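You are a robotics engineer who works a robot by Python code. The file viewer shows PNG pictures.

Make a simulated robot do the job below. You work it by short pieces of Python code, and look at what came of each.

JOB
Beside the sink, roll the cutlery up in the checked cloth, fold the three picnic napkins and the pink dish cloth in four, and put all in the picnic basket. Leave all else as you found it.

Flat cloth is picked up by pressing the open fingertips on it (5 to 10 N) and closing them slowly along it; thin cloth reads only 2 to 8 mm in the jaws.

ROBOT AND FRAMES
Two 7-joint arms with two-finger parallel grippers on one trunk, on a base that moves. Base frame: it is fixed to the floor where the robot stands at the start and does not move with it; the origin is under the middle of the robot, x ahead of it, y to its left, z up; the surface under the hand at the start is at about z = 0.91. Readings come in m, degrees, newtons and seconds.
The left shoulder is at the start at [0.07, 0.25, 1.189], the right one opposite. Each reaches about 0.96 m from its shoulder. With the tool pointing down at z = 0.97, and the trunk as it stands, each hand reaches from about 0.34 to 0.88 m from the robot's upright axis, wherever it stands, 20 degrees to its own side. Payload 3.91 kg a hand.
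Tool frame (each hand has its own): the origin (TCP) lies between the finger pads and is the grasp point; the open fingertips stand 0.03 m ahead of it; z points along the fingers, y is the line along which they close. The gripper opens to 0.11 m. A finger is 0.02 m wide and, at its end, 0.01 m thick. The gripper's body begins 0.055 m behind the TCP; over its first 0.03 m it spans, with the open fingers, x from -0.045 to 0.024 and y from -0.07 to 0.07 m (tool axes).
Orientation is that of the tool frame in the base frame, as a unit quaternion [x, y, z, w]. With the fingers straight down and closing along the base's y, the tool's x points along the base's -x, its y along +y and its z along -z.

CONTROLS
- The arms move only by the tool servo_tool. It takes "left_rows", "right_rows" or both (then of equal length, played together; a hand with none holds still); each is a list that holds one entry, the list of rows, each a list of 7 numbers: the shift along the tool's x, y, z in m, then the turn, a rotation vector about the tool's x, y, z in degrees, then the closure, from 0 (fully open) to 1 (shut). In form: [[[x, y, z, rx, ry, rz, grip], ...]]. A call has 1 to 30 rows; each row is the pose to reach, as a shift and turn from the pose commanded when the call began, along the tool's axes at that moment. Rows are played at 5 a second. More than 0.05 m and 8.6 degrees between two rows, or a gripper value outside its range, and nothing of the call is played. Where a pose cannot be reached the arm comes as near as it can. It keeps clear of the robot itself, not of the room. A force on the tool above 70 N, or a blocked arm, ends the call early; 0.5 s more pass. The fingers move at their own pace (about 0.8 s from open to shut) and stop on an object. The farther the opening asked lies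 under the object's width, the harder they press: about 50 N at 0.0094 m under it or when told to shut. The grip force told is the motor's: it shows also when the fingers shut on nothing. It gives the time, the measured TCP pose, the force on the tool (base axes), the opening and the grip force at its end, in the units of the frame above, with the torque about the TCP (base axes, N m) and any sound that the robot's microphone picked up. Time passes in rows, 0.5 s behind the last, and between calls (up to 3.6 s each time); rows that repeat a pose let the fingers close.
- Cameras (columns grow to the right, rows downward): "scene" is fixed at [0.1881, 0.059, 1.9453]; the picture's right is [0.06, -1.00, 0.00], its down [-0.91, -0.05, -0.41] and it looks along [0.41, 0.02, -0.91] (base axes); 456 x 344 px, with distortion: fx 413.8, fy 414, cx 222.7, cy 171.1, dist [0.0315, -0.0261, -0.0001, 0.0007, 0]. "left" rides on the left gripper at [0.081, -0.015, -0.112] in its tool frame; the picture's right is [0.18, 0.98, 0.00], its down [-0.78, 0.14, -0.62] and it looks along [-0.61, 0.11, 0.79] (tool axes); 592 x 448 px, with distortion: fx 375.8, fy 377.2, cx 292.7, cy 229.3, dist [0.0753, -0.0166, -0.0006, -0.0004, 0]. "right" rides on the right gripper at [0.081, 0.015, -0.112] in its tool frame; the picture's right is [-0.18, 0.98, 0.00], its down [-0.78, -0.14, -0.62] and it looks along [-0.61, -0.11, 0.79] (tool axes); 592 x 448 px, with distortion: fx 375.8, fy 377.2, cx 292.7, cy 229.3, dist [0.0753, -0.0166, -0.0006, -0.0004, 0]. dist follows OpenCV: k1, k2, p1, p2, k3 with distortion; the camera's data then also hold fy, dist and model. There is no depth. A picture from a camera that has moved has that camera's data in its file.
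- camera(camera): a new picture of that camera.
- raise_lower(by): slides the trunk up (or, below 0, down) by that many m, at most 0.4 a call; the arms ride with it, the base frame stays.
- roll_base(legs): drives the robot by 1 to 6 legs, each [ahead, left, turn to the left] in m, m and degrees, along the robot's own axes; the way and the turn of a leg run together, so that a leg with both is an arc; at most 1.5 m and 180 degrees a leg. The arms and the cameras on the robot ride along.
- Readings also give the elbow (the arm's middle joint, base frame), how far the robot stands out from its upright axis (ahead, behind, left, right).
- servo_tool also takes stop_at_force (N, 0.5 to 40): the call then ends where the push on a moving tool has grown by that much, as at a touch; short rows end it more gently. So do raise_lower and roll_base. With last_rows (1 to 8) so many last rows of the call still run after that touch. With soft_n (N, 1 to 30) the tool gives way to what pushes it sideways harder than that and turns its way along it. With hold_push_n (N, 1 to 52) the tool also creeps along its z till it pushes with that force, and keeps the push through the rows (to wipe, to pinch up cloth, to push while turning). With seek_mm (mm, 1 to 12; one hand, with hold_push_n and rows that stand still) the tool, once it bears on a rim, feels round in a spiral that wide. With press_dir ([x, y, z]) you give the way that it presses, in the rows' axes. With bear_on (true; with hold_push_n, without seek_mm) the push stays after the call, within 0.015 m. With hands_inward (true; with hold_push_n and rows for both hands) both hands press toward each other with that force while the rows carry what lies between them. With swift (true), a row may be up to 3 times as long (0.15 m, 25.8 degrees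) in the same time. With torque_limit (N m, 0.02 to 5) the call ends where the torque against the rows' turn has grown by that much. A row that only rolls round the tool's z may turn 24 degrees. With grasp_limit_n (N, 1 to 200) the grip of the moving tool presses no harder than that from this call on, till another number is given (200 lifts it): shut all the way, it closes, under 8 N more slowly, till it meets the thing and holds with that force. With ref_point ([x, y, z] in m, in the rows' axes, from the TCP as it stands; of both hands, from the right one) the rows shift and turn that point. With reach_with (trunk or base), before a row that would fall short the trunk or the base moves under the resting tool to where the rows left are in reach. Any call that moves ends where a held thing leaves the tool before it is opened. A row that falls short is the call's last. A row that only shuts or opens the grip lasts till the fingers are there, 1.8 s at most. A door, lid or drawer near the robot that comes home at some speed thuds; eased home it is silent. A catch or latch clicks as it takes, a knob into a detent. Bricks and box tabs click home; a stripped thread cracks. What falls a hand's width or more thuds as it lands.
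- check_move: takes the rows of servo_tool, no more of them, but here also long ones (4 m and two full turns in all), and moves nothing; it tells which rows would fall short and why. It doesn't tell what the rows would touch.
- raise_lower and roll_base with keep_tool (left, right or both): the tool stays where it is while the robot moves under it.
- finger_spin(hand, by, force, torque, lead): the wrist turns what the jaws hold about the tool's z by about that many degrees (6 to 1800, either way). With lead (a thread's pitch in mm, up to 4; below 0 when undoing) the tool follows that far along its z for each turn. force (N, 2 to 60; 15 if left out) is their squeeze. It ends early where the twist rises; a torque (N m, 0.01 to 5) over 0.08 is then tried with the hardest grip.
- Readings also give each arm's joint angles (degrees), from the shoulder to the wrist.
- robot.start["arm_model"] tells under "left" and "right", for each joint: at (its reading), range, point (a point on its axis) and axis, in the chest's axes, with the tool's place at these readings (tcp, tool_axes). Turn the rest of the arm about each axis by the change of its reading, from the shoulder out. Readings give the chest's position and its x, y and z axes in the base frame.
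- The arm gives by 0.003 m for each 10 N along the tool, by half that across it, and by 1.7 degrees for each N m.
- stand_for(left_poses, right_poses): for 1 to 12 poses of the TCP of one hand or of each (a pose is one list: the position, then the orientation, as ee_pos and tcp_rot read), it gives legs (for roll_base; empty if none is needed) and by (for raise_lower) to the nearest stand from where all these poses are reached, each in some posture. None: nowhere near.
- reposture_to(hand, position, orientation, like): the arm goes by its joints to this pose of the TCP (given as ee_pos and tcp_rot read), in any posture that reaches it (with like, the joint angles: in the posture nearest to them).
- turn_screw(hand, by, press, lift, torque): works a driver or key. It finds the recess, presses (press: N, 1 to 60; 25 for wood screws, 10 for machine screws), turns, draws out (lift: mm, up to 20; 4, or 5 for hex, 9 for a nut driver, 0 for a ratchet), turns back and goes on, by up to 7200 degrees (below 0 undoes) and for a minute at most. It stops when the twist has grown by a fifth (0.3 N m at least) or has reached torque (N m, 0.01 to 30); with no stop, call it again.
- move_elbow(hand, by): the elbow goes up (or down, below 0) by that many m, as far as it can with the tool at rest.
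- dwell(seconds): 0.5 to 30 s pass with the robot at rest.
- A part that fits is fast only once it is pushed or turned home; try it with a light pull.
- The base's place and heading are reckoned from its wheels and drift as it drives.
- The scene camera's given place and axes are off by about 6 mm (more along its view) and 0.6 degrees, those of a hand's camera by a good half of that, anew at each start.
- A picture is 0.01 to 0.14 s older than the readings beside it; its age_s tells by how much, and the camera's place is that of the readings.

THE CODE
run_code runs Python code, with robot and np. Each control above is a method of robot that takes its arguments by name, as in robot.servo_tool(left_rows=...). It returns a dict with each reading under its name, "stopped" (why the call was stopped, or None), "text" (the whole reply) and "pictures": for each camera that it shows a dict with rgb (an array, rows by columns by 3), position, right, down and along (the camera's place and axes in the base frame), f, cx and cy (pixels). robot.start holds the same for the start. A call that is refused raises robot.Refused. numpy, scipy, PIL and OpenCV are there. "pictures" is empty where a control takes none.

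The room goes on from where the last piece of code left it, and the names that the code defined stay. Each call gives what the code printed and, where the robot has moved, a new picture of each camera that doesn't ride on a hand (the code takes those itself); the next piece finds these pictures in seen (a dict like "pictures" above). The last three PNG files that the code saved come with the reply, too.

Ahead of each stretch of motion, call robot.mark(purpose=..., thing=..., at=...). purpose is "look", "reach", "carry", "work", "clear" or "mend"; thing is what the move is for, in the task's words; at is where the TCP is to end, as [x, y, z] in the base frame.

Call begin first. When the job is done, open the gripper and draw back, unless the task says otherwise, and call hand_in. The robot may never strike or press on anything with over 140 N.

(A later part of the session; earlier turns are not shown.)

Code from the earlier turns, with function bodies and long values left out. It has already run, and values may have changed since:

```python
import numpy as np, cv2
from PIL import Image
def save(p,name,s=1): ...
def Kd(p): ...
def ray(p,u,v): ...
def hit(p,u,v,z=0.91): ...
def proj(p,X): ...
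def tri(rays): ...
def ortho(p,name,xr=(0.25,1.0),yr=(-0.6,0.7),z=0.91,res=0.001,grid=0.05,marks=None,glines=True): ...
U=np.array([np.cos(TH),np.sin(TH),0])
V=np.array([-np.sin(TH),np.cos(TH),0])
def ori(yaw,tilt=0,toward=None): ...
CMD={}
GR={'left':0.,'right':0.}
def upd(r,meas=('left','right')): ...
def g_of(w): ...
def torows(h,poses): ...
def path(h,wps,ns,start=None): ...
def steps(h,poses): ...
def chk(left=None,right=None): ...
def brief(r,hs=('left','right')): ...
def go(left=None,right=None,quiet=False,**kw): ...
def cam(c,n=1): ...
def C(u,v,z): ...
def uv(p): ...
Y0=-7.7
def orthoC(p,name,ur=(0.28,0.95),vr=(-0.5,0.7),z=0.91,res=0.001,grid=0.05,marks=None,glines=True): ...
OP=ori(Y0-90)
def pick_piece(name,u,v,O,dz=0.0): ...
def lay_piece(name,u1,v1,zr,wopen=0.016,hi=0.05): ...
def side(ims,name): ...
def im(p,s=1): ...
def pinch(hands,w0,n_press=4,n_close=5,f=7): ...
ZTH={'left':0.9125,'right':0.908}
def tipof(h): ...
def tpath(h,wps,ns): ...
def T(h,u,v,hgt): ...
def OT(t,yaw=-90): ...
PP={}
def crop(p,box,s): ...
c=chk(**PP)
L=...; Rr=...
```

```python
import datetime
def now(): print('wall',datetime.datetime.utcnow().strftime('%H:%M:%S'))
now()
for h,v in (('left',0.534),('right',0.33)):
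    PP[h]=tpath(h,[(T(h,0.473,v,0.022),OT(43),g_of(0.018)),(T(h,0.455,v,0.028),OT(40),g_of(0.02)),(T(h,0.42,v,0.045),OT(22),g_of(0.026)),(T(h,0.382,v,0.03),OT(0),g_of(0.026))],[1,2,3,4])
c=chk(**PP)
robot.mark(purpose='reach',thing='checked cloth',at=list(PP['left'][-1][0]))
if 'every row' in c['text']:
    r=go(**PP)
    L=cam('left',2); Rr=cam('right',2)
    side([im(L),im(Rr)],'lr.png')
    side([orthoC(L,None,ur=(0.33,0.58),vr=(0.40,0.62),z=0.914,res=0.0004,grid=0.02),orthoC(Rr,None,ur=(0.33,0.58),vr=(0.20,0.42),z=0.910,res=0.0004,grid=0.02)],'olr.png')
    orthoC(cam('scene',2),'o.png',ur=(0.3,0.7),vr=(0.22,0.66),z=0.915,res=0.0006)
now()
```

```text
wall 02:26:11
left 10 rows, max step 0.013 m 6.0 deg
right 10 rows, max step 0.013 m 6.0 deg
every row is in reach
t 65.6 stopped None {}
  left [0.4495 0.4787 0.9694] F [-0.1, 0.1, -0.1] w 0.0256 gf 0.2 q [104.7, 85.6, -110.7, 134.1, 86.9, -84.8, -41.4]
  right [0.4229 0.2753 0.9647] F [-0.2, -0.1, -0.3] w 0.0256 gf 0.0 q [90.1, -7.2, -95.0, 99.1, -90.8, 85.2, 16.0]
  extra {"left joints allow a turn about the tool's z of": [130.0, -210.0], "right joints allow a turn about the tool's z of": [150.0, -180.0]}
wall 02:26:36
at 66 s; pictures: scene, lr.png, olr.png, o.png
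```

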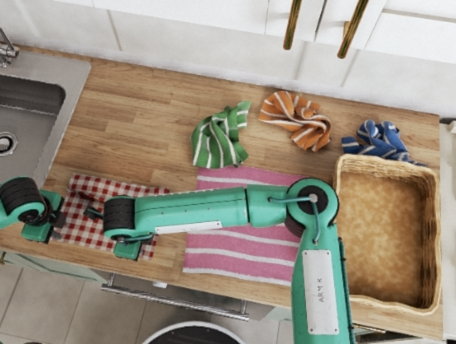

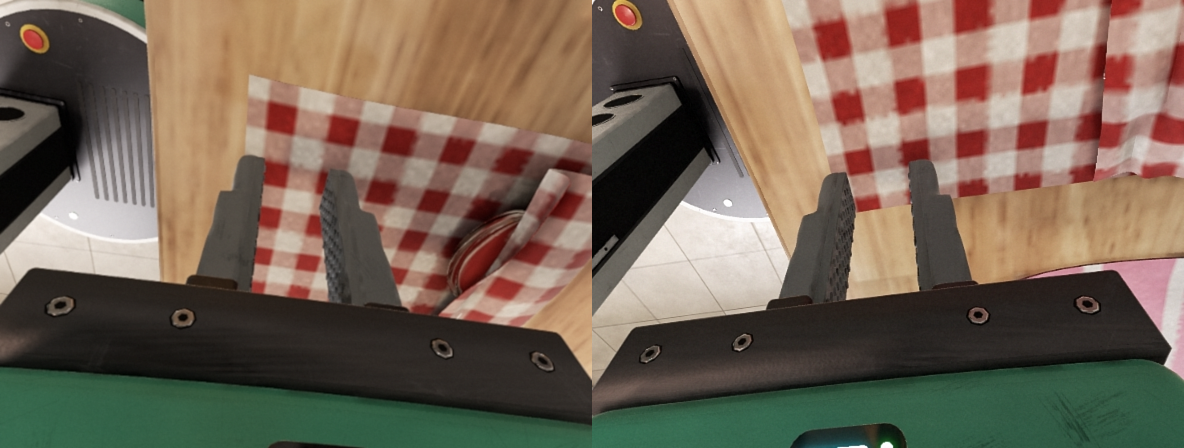

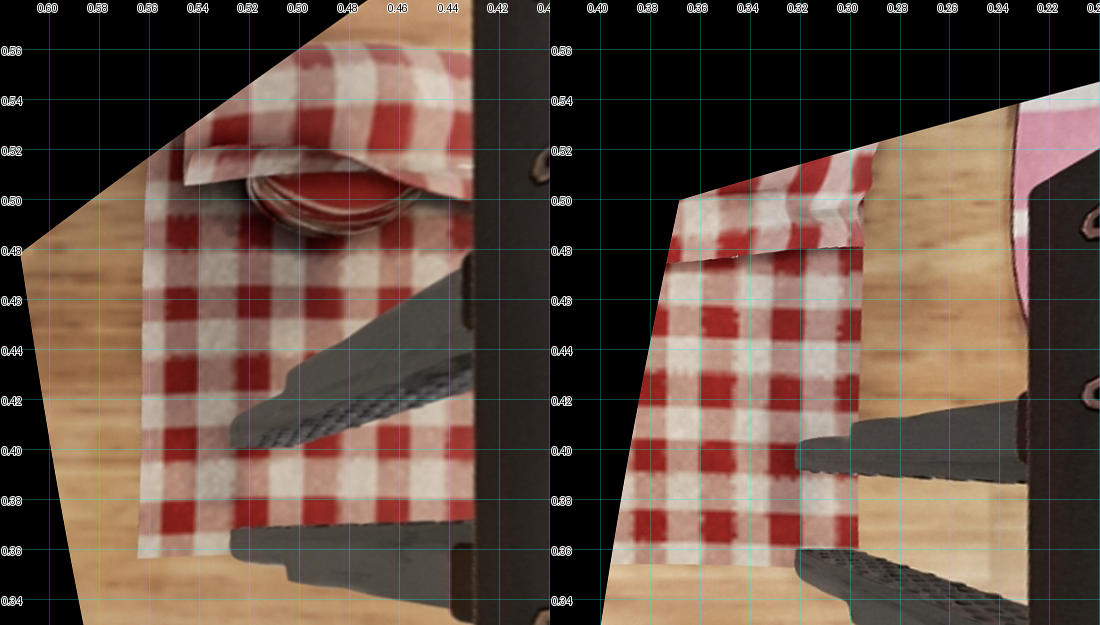

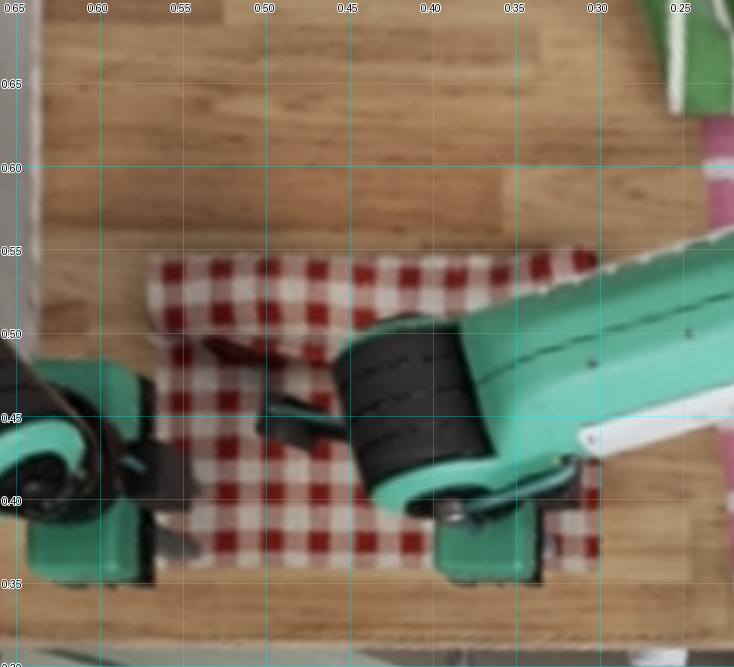

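```python
for h,v in (('left',0.533),('right',0.328)):
    PP[h]=tpath(h,[(T(h,0.377,v,0.009),OP,g_of(0.026)),(T(h,0.377,v,0.002),OP,g_of(0.026))],[2,1])
r=go(**PP)
robot.mark(purpose='work',thing='checked cloth',at=list(PP['left'][-1][0]))
r=pinch(['left','right'],0.026,n_press=2,n_close=3)
L=cam('left',1); Rr=cam('right',1)
side([im(L),im(Rr)],'lr0.png')
if min(r['left_grip_width'],r['right_grip_width'])>0.0007:
    for h,v in (('left',0.533),('right',0.328)):
        PP[h]=tpath(h,[(T(h,0.385,v,0.03),OT(-4),1),(T(h,0.425,v,0.066),OT(-14),1),(T(h,0.48,v,0.072),OT(-24),1),(T(h,0.53,v,0.052),OT(-33),1),(T(h,0.552,v,0.032),OT(-36),1)],[3,3,3,3,3])
    c=chk(**PP)
    robot.mark(purpose='work',thing='checked cloth',at=list(PP['left'][-1][0]))
    if 'every row' in c['text']:
        r=go(**PP)
        L=cam('left',2); Rr=cam('right',2)
        side([im(L),im(Rr)],'lr.png')
        orthoC(cam('scene',2),'o.png',ur=(0.3,0.7),vr=(0.22,0.66),z=0.915,res=0.0006)
now()
```

```text
t 66.5 stopped None {}
  left [0.4443 0.4777 0.943 ] F [-0.1, 0.5, 1.9] w 0.0256 gf 0.0 q [101.3, 85.6, -112.4, 134.3, 83.0, -81.2, -40.7]
  right [0.4179 0.2735 0.9391] F [0.3, 0.2, 7.3] w 0.0256 gf 0.2 q [88.1, -7.2, -97.3, 99.5, -93.2, 83.4, 16.7]
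  extra {"left joints allow a turn about the tool's z of": [130.0, -210.0], "right joints allow a turn about the tool's z of": [150.0, -180.0]}
t 73.5 stopped None {}
  left [0.4448 0.4779 0.9429] F [-0.8, 0.6, 7.1] w 0.0016 gf 36.6 q [100.8, 85.4, -111.9, 134.2, 83.0, -81.4, -40.7]
  right [0.4177 0.2736 0.9391] F [0.9, -0.2, 6.9] w 0.0016 gf 28.8 q [88.1, -7.2, -97.3, 99.5, -93.2, 83.4, 16.8]
  extra {'left_mean force': [-0.04, -0.59, 6.88], 'right_mean force': [0.03, 0.47, 7.1], "left joints allow a turn about the tool's z of": [130.0, -210.0], "right joints allow a turn about the tool's z of": [150.0, -180.0]}
left 15 rows, max step 0.022 m 3.3 deg
right 15 rows, max step 0.022 m 3.3 deg
every row is in reach
t 76.9 stopped None {}
  left [0.6357 0.4523 0.966 ] F [-0.1, -0.3, 0.0] w 0.0016 gf 36.1 q [96.1, 48.1, -110.0, 77.9, 114.1, -107.4, -61.1]
  right [0.6089 0.2491 0.9613] F [0.1, 0.7, -0.1] w 0.0016 gf 28.7 q [82.5, -18.4, -87.5, 34.7, -68.5, 107.8, -32.7]
  extra {"left joints allow a turn about the tool's z of": [110.0, -240.0], "right joints allow a turn about the tool's z of": [210.0, -140.0]}
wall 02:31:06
at 78 s; pictures: scene, lr0.png, lr.png, o.png
```

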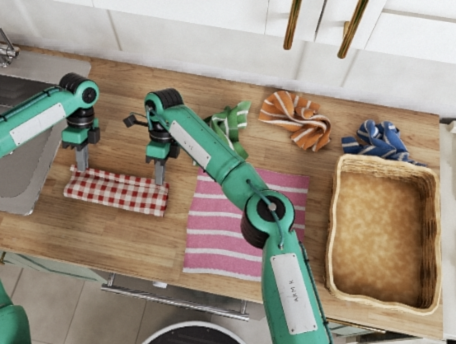

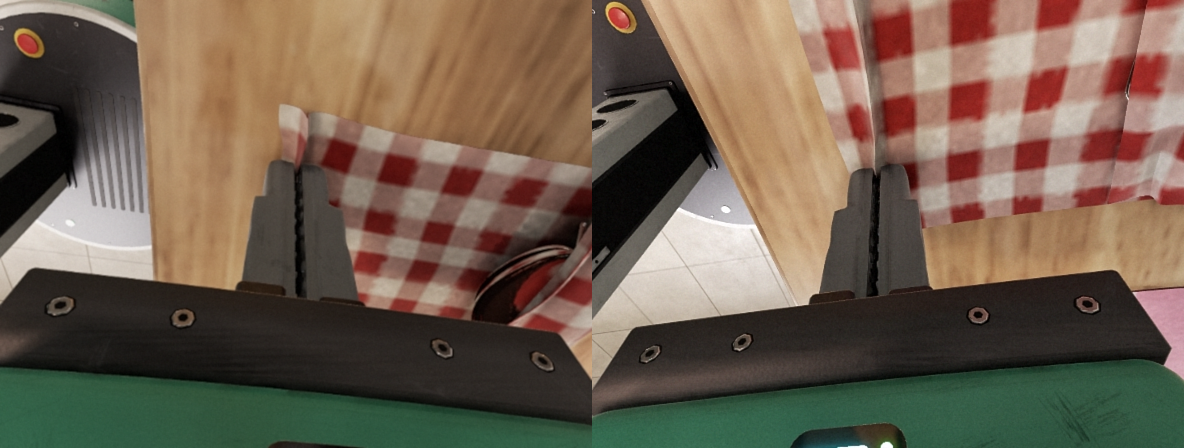

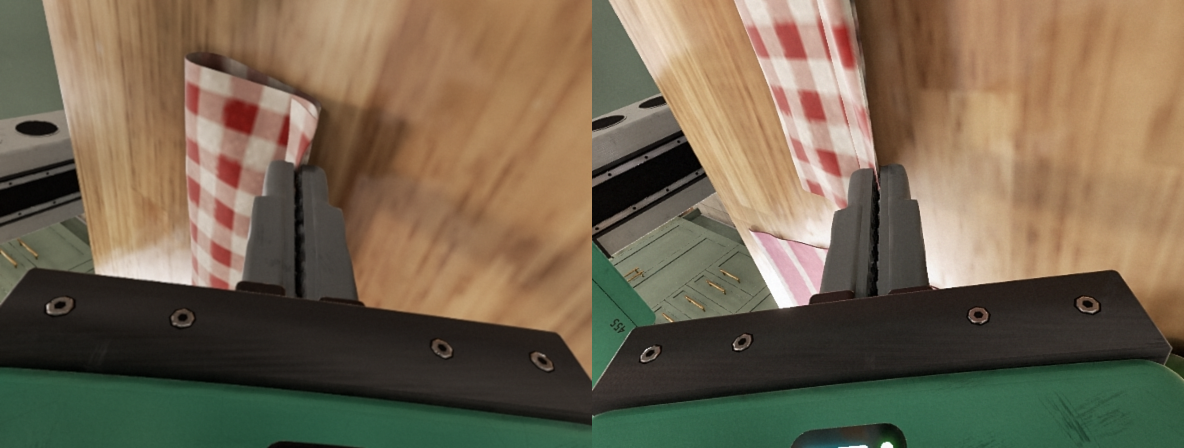

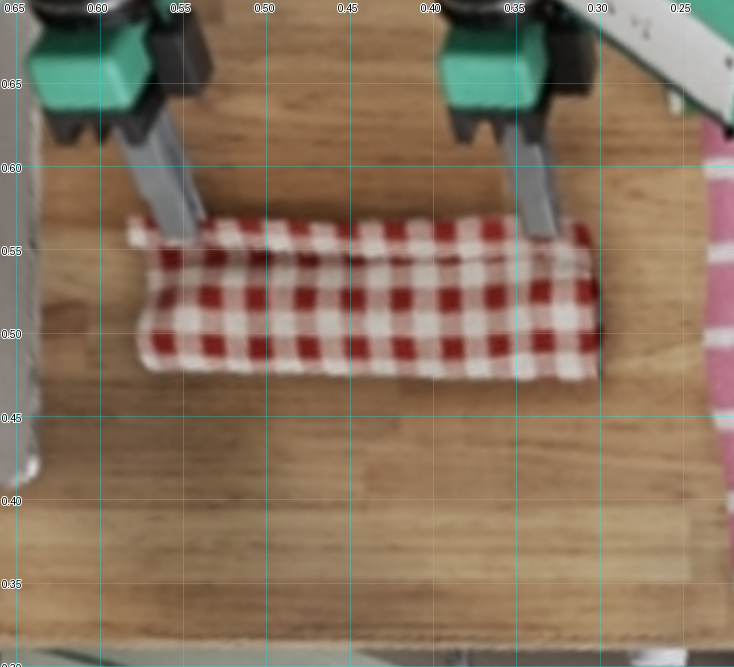

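```python
La=L
for h,v in (('left',0.533),('right',0.328)):
    PP[h]=tpath(h,[(T(h,0.575,v,0.05),OT(-28),1),(T(h,0.60,v,0.064),OT(-20),1)],[3,4])
c=chk(**PP)
robot.mark(purpose='work',thing='checked cloth',at=list(PP['left'][-1][0]))
if 'every row' in c['text']:
    r=go(**PP)
    L=cam('left',2); Rr=cam('right',2)
    side([im(L),im(Rr)],'lr.png')
    side([crop(La,(150,30,380,260),2.6),crop(L,(100,30,330,260),2.6)],'lr0.png')
    orthoC(cam('scene',2),'o.png',ur=(0.4,0.7),vr=(0.22,0.66),z=0.925,res=0.0005)
now()
```

```text
left 7 rows, max step 0.010 m 2.7 deg
right 7 rows, max step 0.010 m 2.7 deg
every row is in reach
t 84.3 stopped None {}
  left [0.6763 0.4466 1.0017] F [-0.2, -0.8, -0.3] w 0.0016 gf 36.2 q [100.5, 49.6, -107.6, 80.0, 108.0, -99.4, -61.2]
  right [0.6488 0.2433 0.9971] F [0.1, 1.0, -0.5] w 0.0016 gf 28.6 q [88.8, -16.5, -89.4, 39.5, -74.8, 100.6, -32.3]
  extra {"left joints allow a turn about the tool's z of": [110.0, -240.0], "right joints allow a turn about the tool's z of": [210.0, -140.0]}
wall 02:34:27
at 84 s; pictures: scene, lr.png, lr0.png, o.png
```

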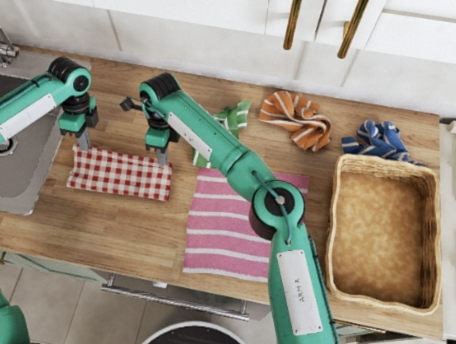

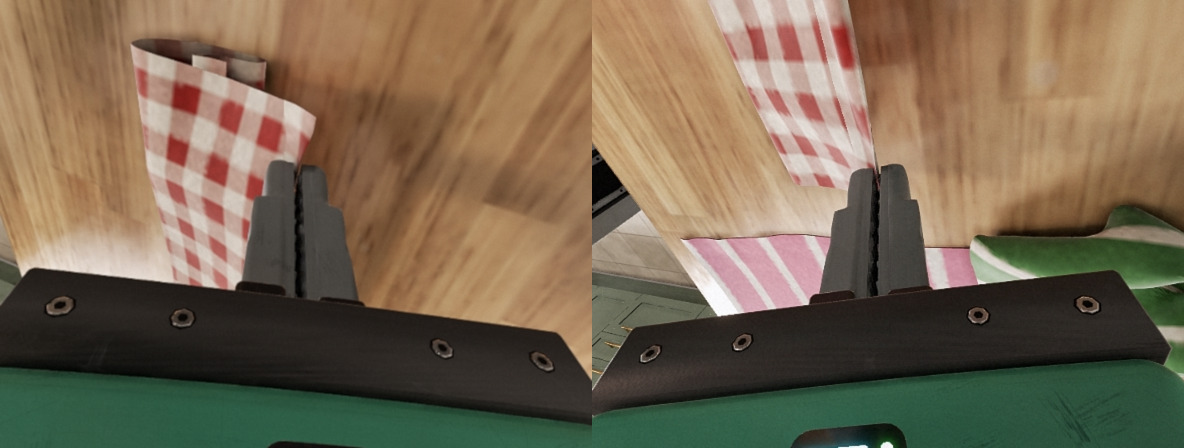

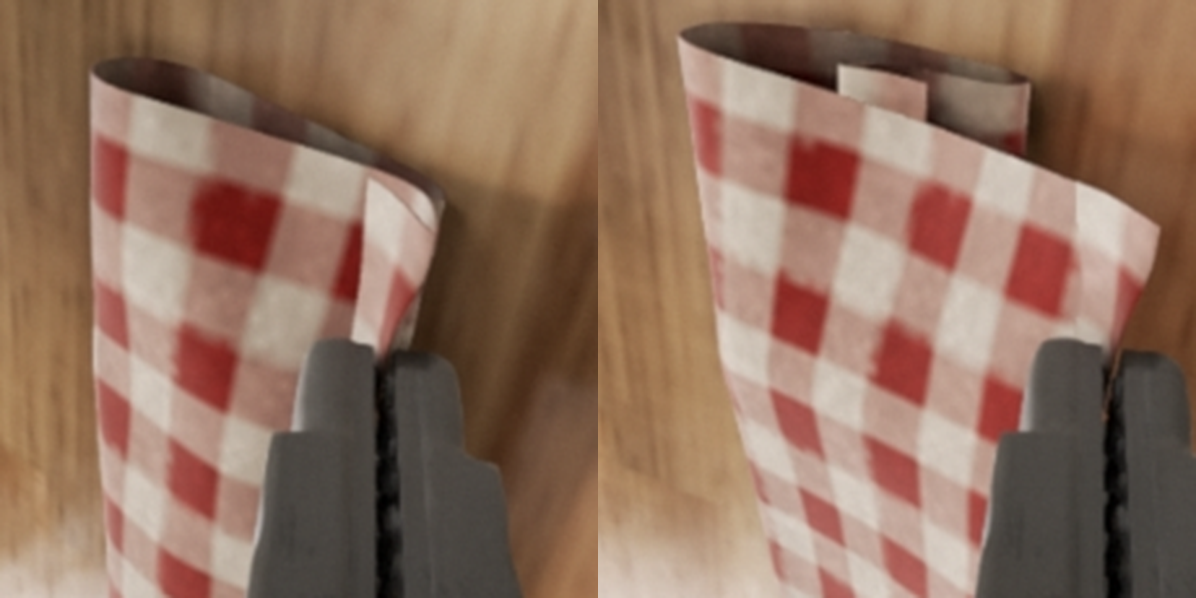

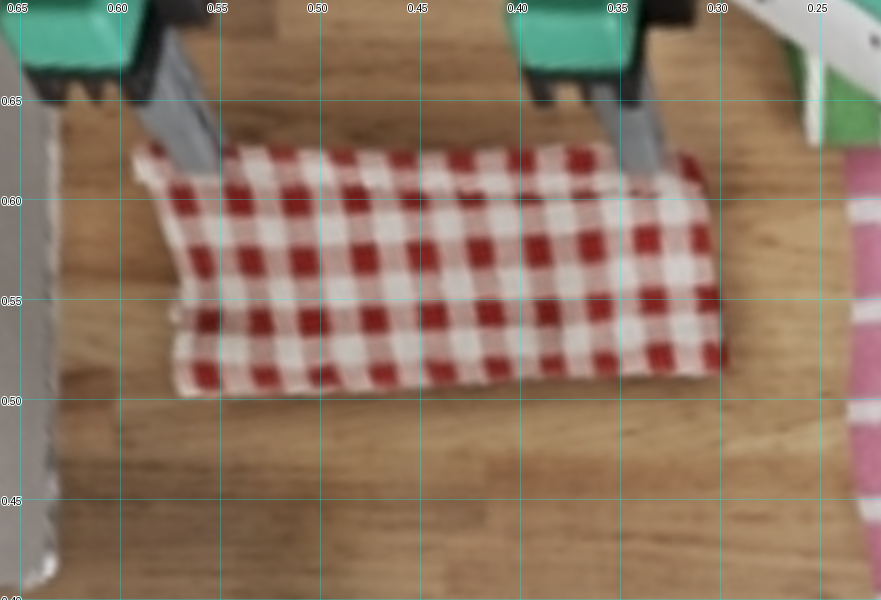

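```python
for q in [(132,43),(180,40),(193,56),(226,62),(266,62),(316,118)]: print(q,[np.round(uv(hit(L,*q,z=z)),3) for z in (0.914,0.925,0.935,0.95)])
for q in [(205,185),(135,0)]: print(q,[np.round(uv(hit(Rr,*q,z=z)),3) for z in (0.914,0.925,0.935,0.95)])
L=cam('left',5)
crop(L,(120,20,330,130),6).save('lr0.png')
```

```text
(132, 43) [array([0.476, 0.546, 0.914]), array([0.485, 0.55 , 0.925]), array([0.493, 0.554, 0.935]), array([0.505, 0.559, 0.95 ])]
(180, 40) [array([0.507, 0.556, 0.914]), array([0.514, 0.559, 0.925]), array([0.521, 0.562, 0.935]), array([0.53 , 0.567, 0.95 ])]
(193, 56) [array([0.515, 0.55 , 0.914]), array([0.522, 0.554, 0.925]), array([0.528, 0.557, 0.935]), array([0.537, 0.562, 0.95 ])]
(226, 62) [array([0.535, 0.552, 0.914]), array([0.541, 0.556, 0.925]), array([0.546, 0.559, 0.935]), array([0.554, 0.564, 0.95 ])]
(266, 62) [array([0.558, 0.559, 0.914]), array([0.563, 0.562, 0.925]), array([0.567, 0.564, 0.935]), array([0.572, 0.569, 0.95 ])]
(316, 118) [array([0.591, 0.538, 0.914]), array([0.594, 0.543, 0.925]), array([0.596, 0.546, 0.935]), array([0.599, 0.552, 0.95 ])]
(205, 185) [array([0.506, 0.285, 0.914]), array([0.515, 0.293, 0.925]), array([0.524, 0.3  , 0.935]), array([0.537, 0.31 , 0.95 ])]
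(135, 0) [array([0.507, 0.395, 0.914]), array([0.517, 0.395, 0.925]), array([0.525, 0.396, 0.935]), array([0.538, 0.397, 0.95 ])]
at 84 s; pictures: lr0.png
```

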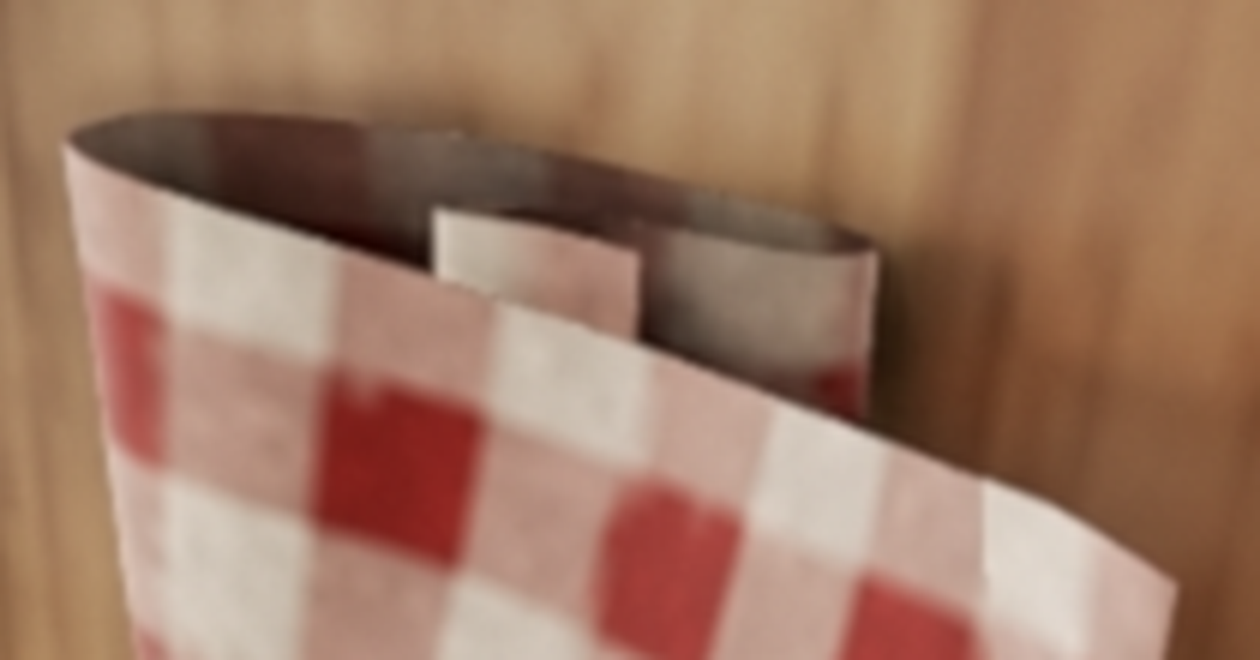

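```python
Sb=cam('scene',6)
crop(Sb,(310,110,456,344),5).save('b.png')
side([orthoC(Sb,None,ur=(0.28,0.8),vr=(-0.45,-0.08),z=z,res=0.0008) for z in (0.92,1.0)],'o.png')
```

```text
at 84 s; pictures: b.png, o.png
```

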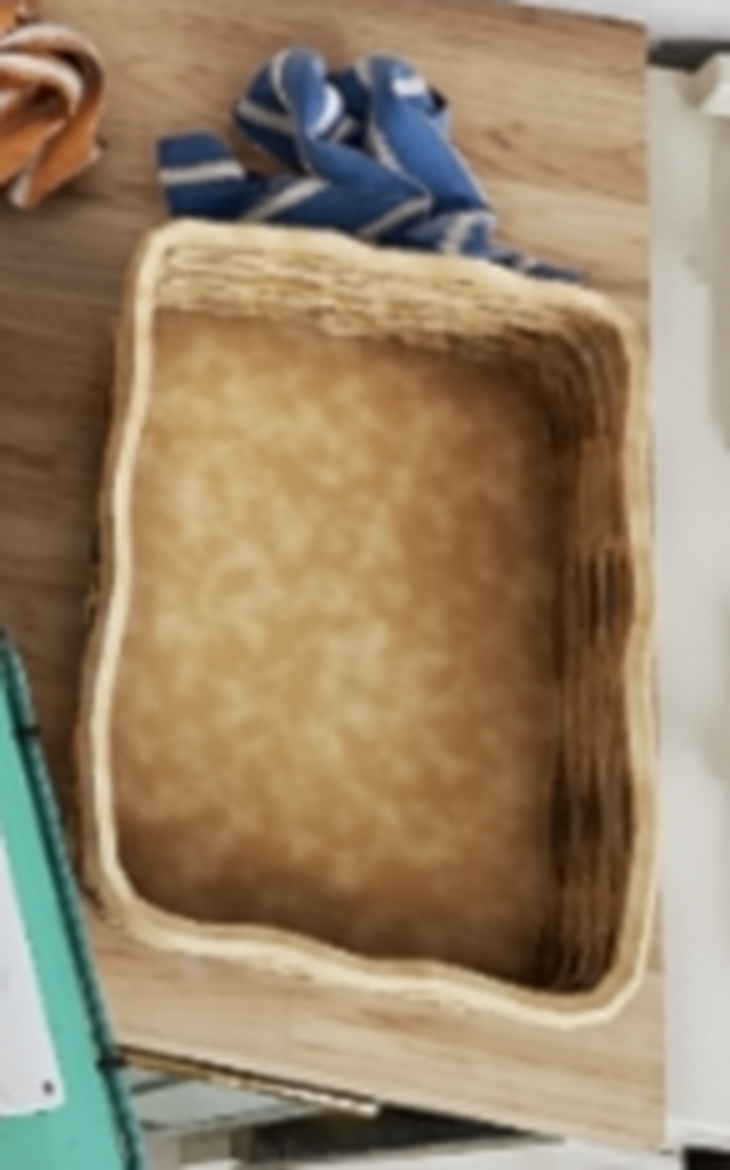

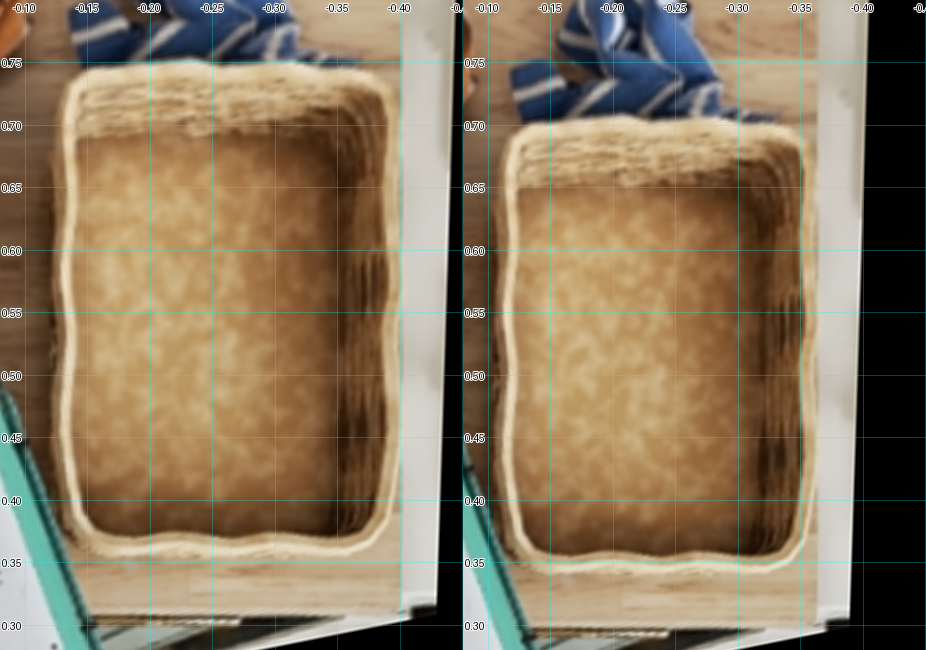

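```python
h='left';v=0.533
pl=tpath(h,[(T(h,0.606,v,0.036),OT(-24),1),(T(h,0.601,v,0.013),OT(-26),1),(T(h,0.601,v,0.013),OT(-26),g_of(0.02)),(T(h,0.622,v,0.022),OT(-24),g_of(0.022)),(T(h,0.61,0.58,0.07),OT(-12),g_of(0.026)),(T(h,0.545,0.68,0.085),OT(0),g_of(0.026))],[2,2,1,2,3,5])
h='right';v=0.328
pr=tpath(h,[(T(h,0.606,v,0.036),OT(-22),1),(T(h,0.603,v,0.013),OT(-22),1),(T(h,0.603,v,0.013),OT(-22),g_of(0.02)),(T(h,0.622,v,0.022),OT(-18),g_of(0.022)),(T(h,0.60,0.35,0.065),OT(-8),g_of(0.05)),(T(h,0.538,0.432,0.065),OT(0),g_of(0.09))],[2,2,1,2,3,5])
c=chk(left=pl,right=pr)
if 'every row' in c['text']:
    robot.mark(purpose='work',thing='checked cloth',at=list(pl[4][0]))
    r=go(left=pl[:5],right=pr[:5])
    robot.mark(purpose='reach',thing='cutlery roll',at=list(pr[-1][0]))
    r=go(left=pl[5:],right=pr[5:])
    L=cam('left',2); Rr=cam('right',2)
    side([im(L),im(Rr)],'lr.png')
    orthoC(cam('scene',2),'o.png',ur=(0.4,0.7),vr=(0.22,0.66),z=0.925,res=0.0005)
    orthoC(Rr,'or.png',ur=(0.44,0.66),vr=(0.26,0.52),z=0.92,res=0.0004,grid=0.02)
now()
```

```text
left 15 rows, max step 0.029 m 4.0 deg
right 15 rows, max step 0.026 m 3.3 deg
every row is in reach
t 85.8 stopped None {}
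  left [0.6795 0.4462 0.9491] F [0.2, 0.3, 0.0] w 0.0196 gf 0.0 q [94.6, 46.2, -108.1, 73.8, 108.5, -99.9, -63.9]
  right [0.6521 0.2427 0.945 ] F [0.1, 0.1, -0.1] w 0.0196 gf 0.0 q [84.4, -18.6, -91.3, 34.0, -76.1, 98.9, -36.4]
  extra {"left joints allow a turn about the tool's z of": [110.0, -240.0], "right joints allow a turn about the tool's z of": [210.0, -130.0]}
t 89.0 stopped None {}
  left [0.6301 0.6022 1.025 ] F [0.0, -0.2, -0.3] w 0.0256 gf 0.1 q [108.2, 75.6, -107.6, 95.5, 94.1, -89.6, -70.6]
  right [0.5913 0.3546 0.9994] F [0.1, -0.3, -0.2] w 0.0896 gf 0.2 q [91.6, -22.9, -91.7, 53.9, -87.6, 88.9, -13.1]
  extra {"left joints allow a turn about the tool's z of": [100.0, -240.0], "right joints allow a turn about the tool's z of": [180.0, -150.0]}
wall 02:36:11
at 89 s; pictures: scene, lr.png, o.png, or.png
```

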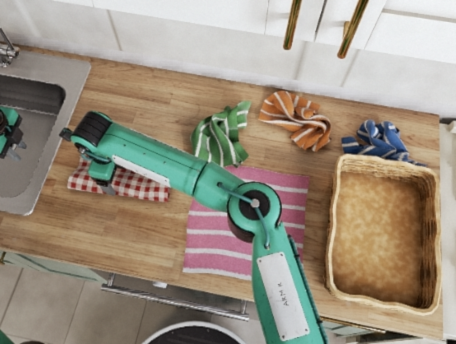

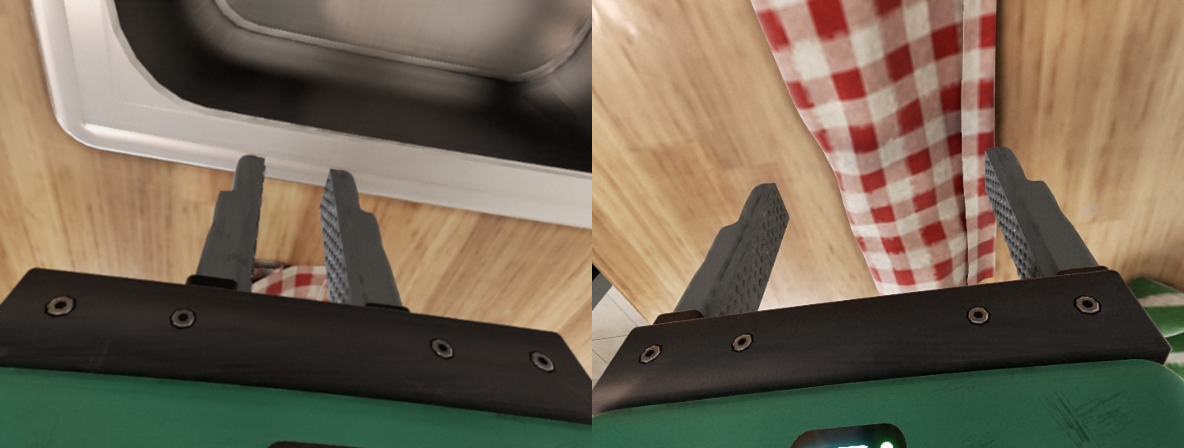

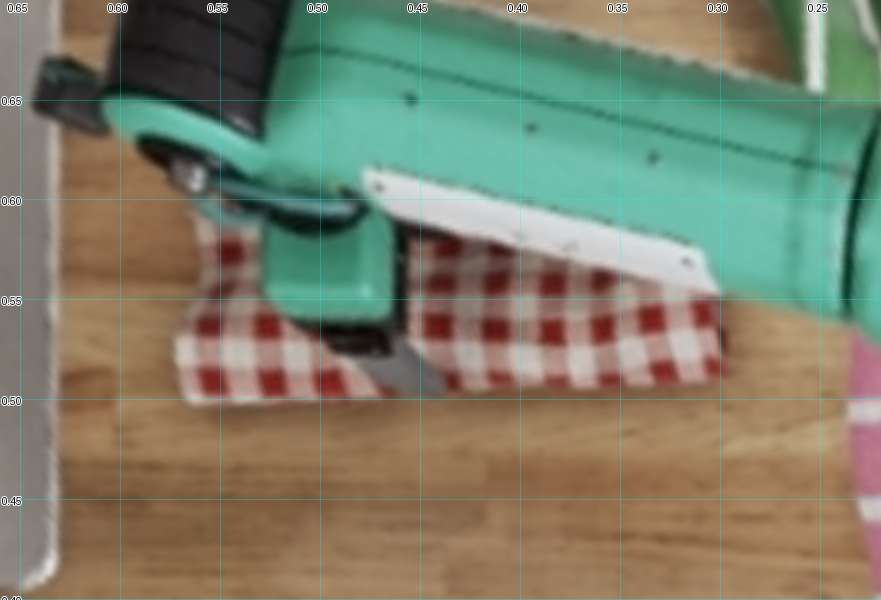

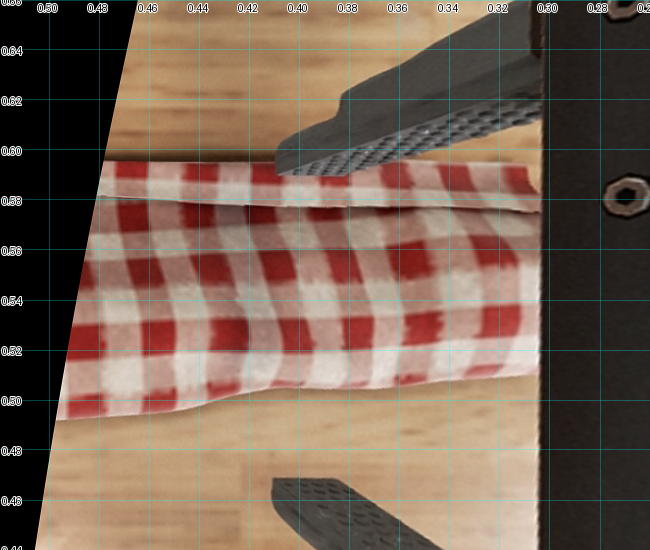

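```python
h='right'
pr=tpath(h,[(T(h,0.532,0.435,0.025),OP,g_of(0.08)),(T(h,0.531,0.436,0.003),OP,g_of(0.076))],[2,3])
robot.mark(purpose='reach',thing='cutlery roll',at=list(pr[-1][0]))
r=go(right=pr)
p,O=CMD[h]
r=go(right=[(p,O,1.0)]*2,grasp_limit_n=20)
Rr=cam('right',2); save(Rr,'r0.png',1.5)
orthoC(cam('scene',2),'o.png',ur=(0.4,0.7),vr=(0.22,0.66),z=0.925,res=0.0005)
now()
```

```text
t 89.7 stopped None {}
  right [0.5902 0.3547 0.9871] F [0.0, -0.4, 0.2] w 0.0848 gf 0.1 q [90.6, -22.9, -92.4, 53.9, -88.0, 88.1, -13.0]
  extra {'right hand out of reach, approached as far as the arm can': 'row 1 (row 1: joint 2 at its end (1 is at the shoulder); short by 0.012 m and 0.0 degrees)', "right joints allow a turn about the tool's z of": [180.0, -150.0]}
t 94.3 stopped None {}
  right [0.5902 0.3555 0.9869] F [0.1, 0.1, -0.2] w 0.0 gf 38.5 q [90.6, -23.0, -92.5, 53.8, -88.0, 88.1, -13.0]
  extra {'left_mean force': [0.22, -0.12, -0.04], 'right_mean force': [0.18, -0.01, -0.1], "right joints allow a turn about the tool's z of": [180.0, -150.0]}
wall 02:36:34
at 94 s; pictures: scene, r0.png, o.png
```

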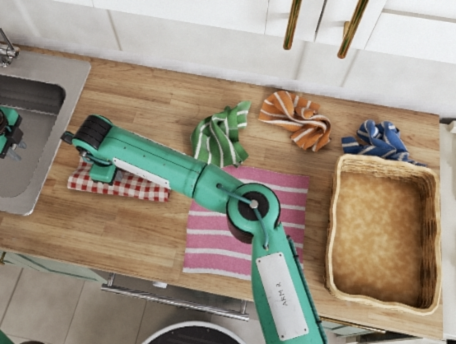

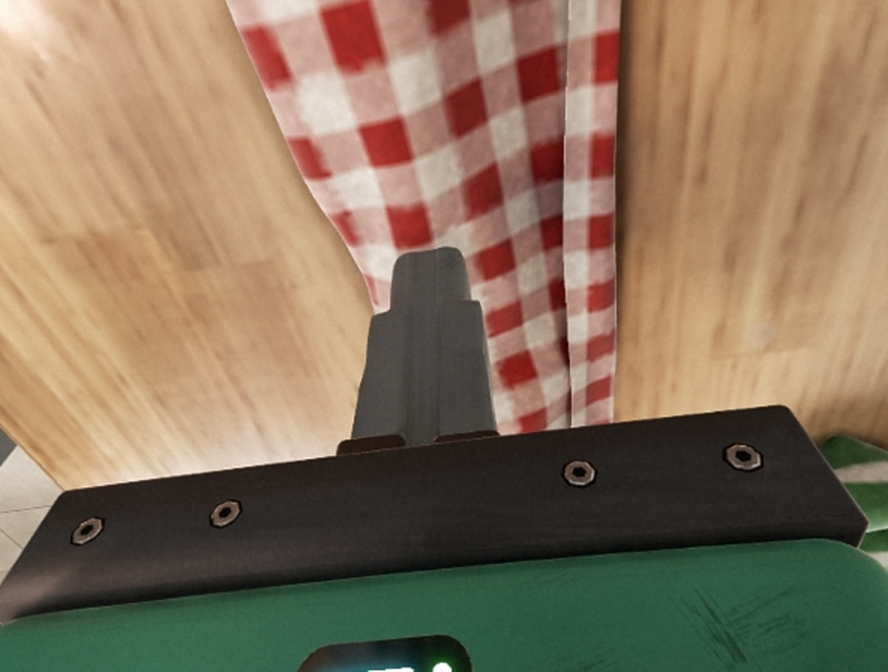

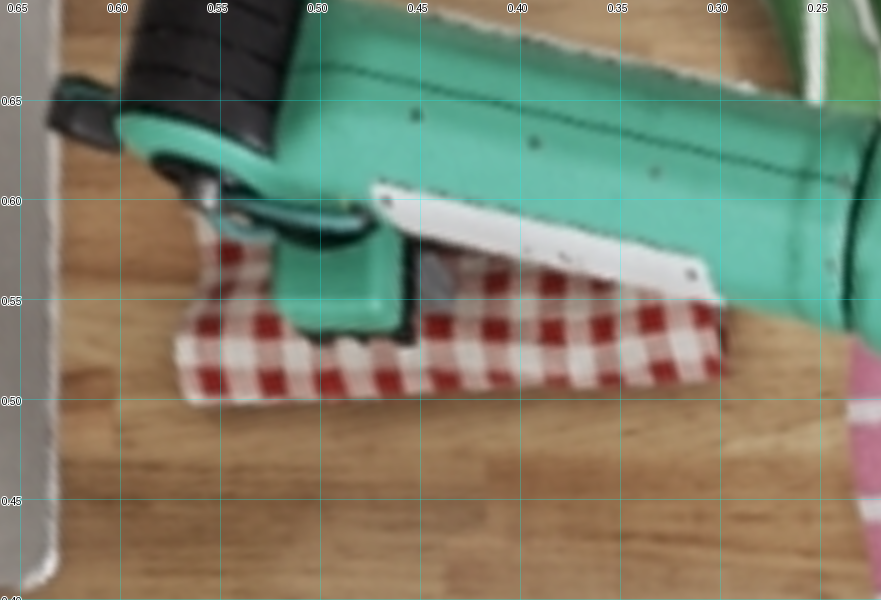

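```python
_go=go
def go(left=None,right=None,check=True,**kw):
    if left and right:
        while len(left)<len(right): left=left+[left[-1]]
        while len(right)<len(left): right=right+[right[-1]]
    if check:
        k={h+'_rows':[torows(h,p)] for h,p in (('left',left),('right',right)) if p}
        c=robot.check_move(**k)
        if 'every row is in reach' not in c['text']: raise RuntimeError('NOT MOVED: '+c['text'])
    r=_go(left=left,right=right,**kw)
    if any('out of reach' in k for k in r): raise RuntimeError('fell short')
    return r
h='right'
for lean in (6,10,14):
    OG=ori(Y0-90,lean,V)
    pr=tpath(h,[(T(h,0.532,0.435,0.042),OG,g_of(0.08)),(T(h,0.531,0.436,0.004),OG,g_of(0.076))],[3,4])
    chk(right=pr)
```

```text
right 7 rows, max step 0.013 m 2.0 deg
every row is in reach
right 7 rows, max step 0.013 m 3.4 deg
every row is in reach
right 7 rows, max step 0.013 m 4.7 deg
every row is in reach
at 94 s; pictures: scene
```

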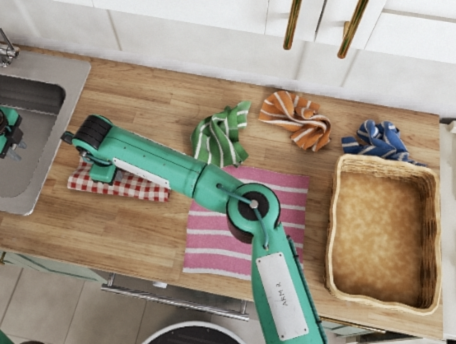

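```python
OG=ori(Y0-90,6,V)
pr=tpath(h,[(T(h,0.532,0.435,0.047),ori(Y0-90,3,V),g_of(0.08)),(T(h,0.532,0.435,0.04),OG,g_of(0.08)),(T(h,0.531,0.436,0.0035),OG,g_of(0.076))],[1,3,4])
robot.mark(purpose='mend',thing='cutlery roll',at=list(pr[-1][0]))
r=go(right=pr)
Rr=cam('right',1); save(Rr,'r1.png',1.5)
assert r['right_ft_force'][2]<15
p,O=CMD[h]
robot.mark(purpose='reach',thing='cutlery roll',at=list(pr[-1][0]))
r=go(right=[(p,O,1.0)]*2,grasp_limit_n=20)
Rr=cam('right',2); save(Rr,'r0.png',1.5)
orthoC(cam('scene',2),'o.png',ur=(0.4,0.7),vr=(0.22,0.66),z=0.925,res=0.0005)
now()
```

```text
t 96.9 stopped None {}
  right [0.5849 0.358  0.9424] F [0.0, -0.2, -0.1] w 0.077 gf 0.0 q [86.1, -19.8, -94.0, 59.1, -90.9, 79.9, -10.8]
  extra {"right joints allow a turn about the tool's z of": [180.0, -160.0]}
t 101.2 stopped None {}
  right [0.5852 0.358  0.9423] F [0.6, 0.1, 0.8] w 0.0102 gf 21.8 q [86.0, -19.9, -93.9, 58.9, -90.8, 79.9, -11.0]
  extra {'left_mean force': [0.23, 0.22, -0.21], 'right_mean force': [0.32, 0.01, 0.1], "right joints allow a turn about the tool's z of": [180.0, -160.0]}
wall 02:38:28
at 102 s; pictures: scene, r1.png, r0.png, o.png
```

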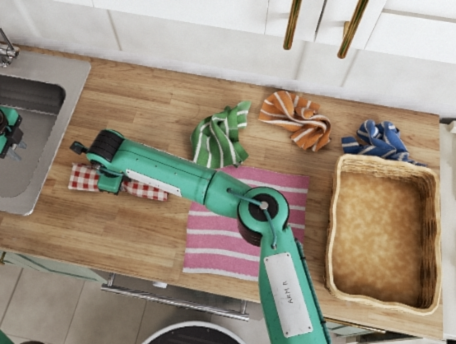

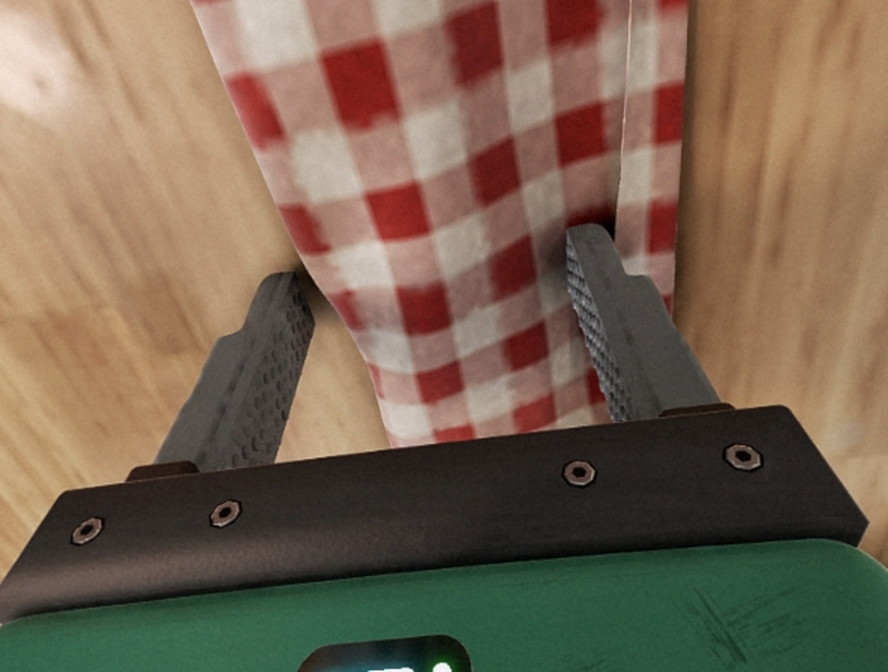

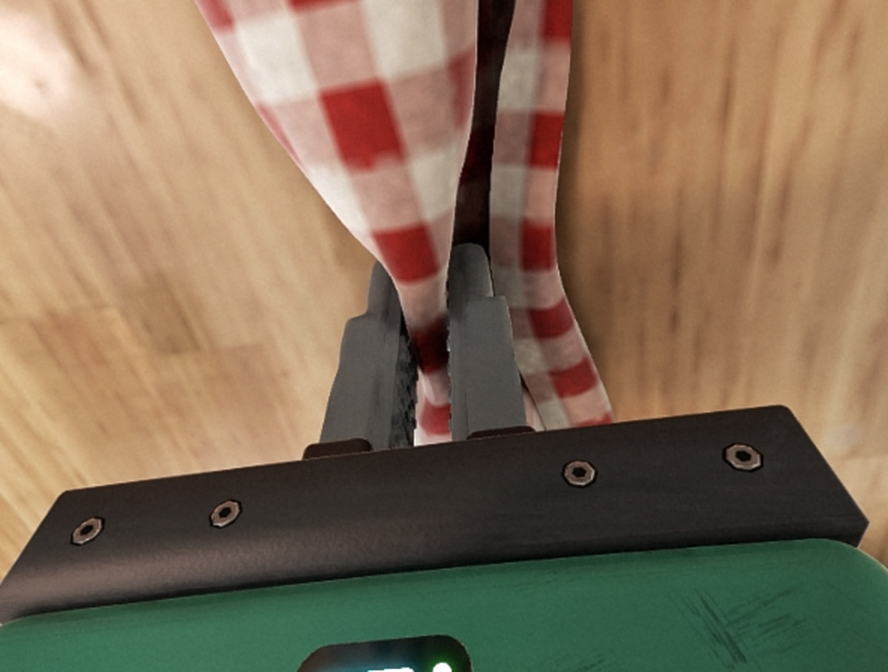

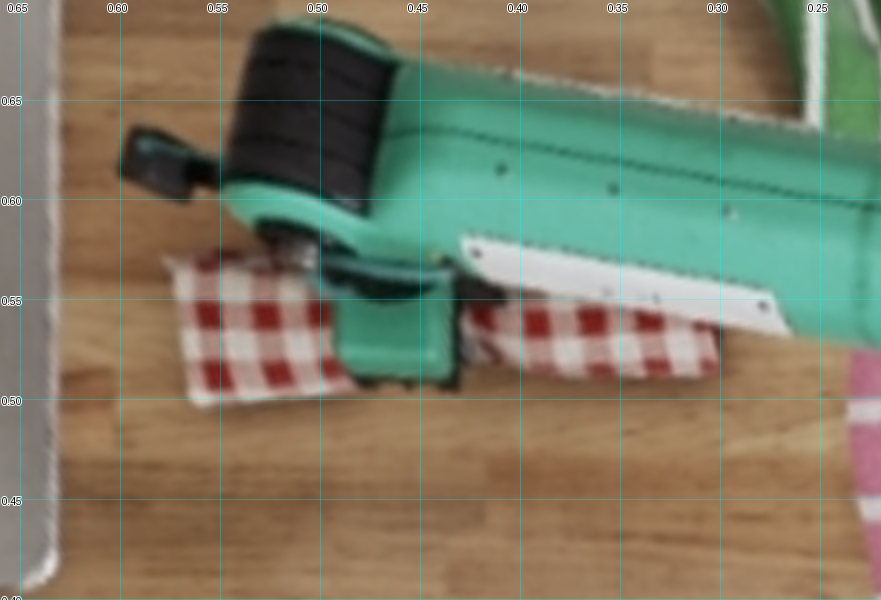

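```python
pr=tpath('right',[(T('right',0.531,0.432,0.03),OG,1),(T('right',0.531,0.39,0.075),OG,1)],[4,5])
pl=path('left',[(C(0.53,0.665,1.02),ori(Y0-90,25,-V),g_of(0.05))],[9])
robot.mark(purpose='carry',thing='cutlery roll',at=list(C(0.525,-0.28,0.96)))
r=go(left=pl,right=pr)
r2=robot.dwell(seconds=0.5) if False else None
L=cam('left',2); Rr=cam('right',2)
side([im(L),im(Rr)],'lr.png')
orthoC(cam('scene',2),'o.png',ur=(0.4,0.7),vr=(0.18,0.66),z=0.99,res=0.0005)
now()
```

```text
t 105.7 stopped None {}
  left [0.6145 0.5879 1.017 ] F [0.2, 0.0, -0.2] w 0.0508 gf 0.1 q [102.4, 79.8, -103.8, 90.4, 116.7, -84.1, -81.4]
  right [0.5783 0.3127 1.0138] F [0.3, -0.2, -1.9] w 0.01 gf 21.5 q [91.9, -12.1, -89.6, 69.9, -87.5, 84.7, -7.8]
  extra {"left joints allow a turn about the tool's z of": [90.0, -250.0], "right joints allow a turn about the tool's z of": [180.0, -160.0]}
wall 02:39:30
at 106 s; pictures: scene, lr.png, o.png
```

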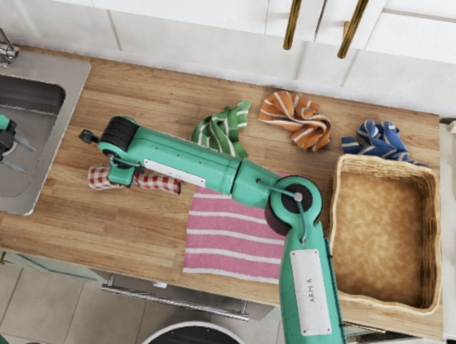

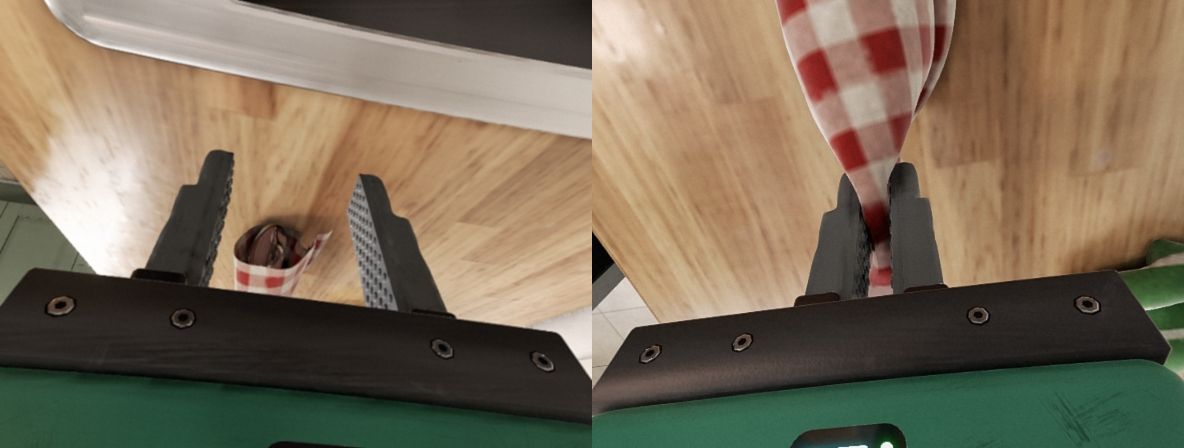

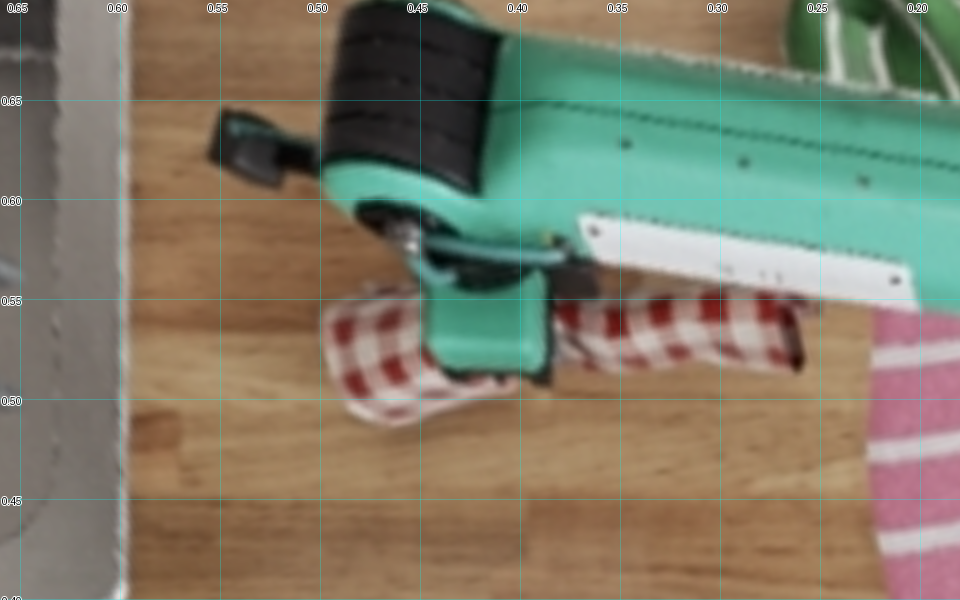

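```python
L=cam('left',6)
crop(L,(210,195,350,300),8).save('l.png')
print(r['right_torque'])
for q in [(235,250),(275,218),(332,232),(270,270)]: print(q,[np.round(uv(hit(L,*q,z=z)),3) for z in (0.914,0.93,0.945,0.96,0.975)])
Sx=cam('scene',4); crop(Sx,(70,130,200,220),8).save('s.png')
print(tri([ray(L,235,252),ray(Sx,90,187)]),tri([ray(L,332,232),ray(Sx,90,167)]))
```

```text
[0.0, 0.04, 0.0]
(235, 250) [array([0.5  , 0.387, 0.914]), array([0.502, 0.425, 0.93 ]), array([0.503, 0.46 , 0.945]), array([0.505, 0.495, 0.96 ]), array([0.506, 0.53 , 0.975])]
(275, 218) [array([0.536, 0.475, 0.914]), array([0.534, 0.505, 0.93 ]), array([0.532, 0.532, 0.945]), array([0.531, 0.559, 0.96 ]), array([0.529, 0.587, 0.975])]
(332, 232) [array([0.594, 0.464, 0.914]), array([0.587, 0.494, 0.93 ]), array([0.58 , 0.523, 0.945]), array([0.573, 0.551, 0.96 ]), array([0.566, 0.579, 0.975])]
(270, 270) [array([0.546, 0.339, 0.914]), array([0.543, 0.381, 0.93 ]), array([0.54 , 0.42 , 0.945]), array([0.538, 0.459, 0.96 ]), array([0.535, 0.499, 0.975])]
(array([0.56419069, 0.42086551, 0.96018544]), [0.0022096878017159012, 0.002209687801715815]) (array([0.63618727, 0.43966908, 0.94081377]), [0.009353835151899564, 0.009353835151899604])
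at 106 s; pictures: l.png, s.png
```

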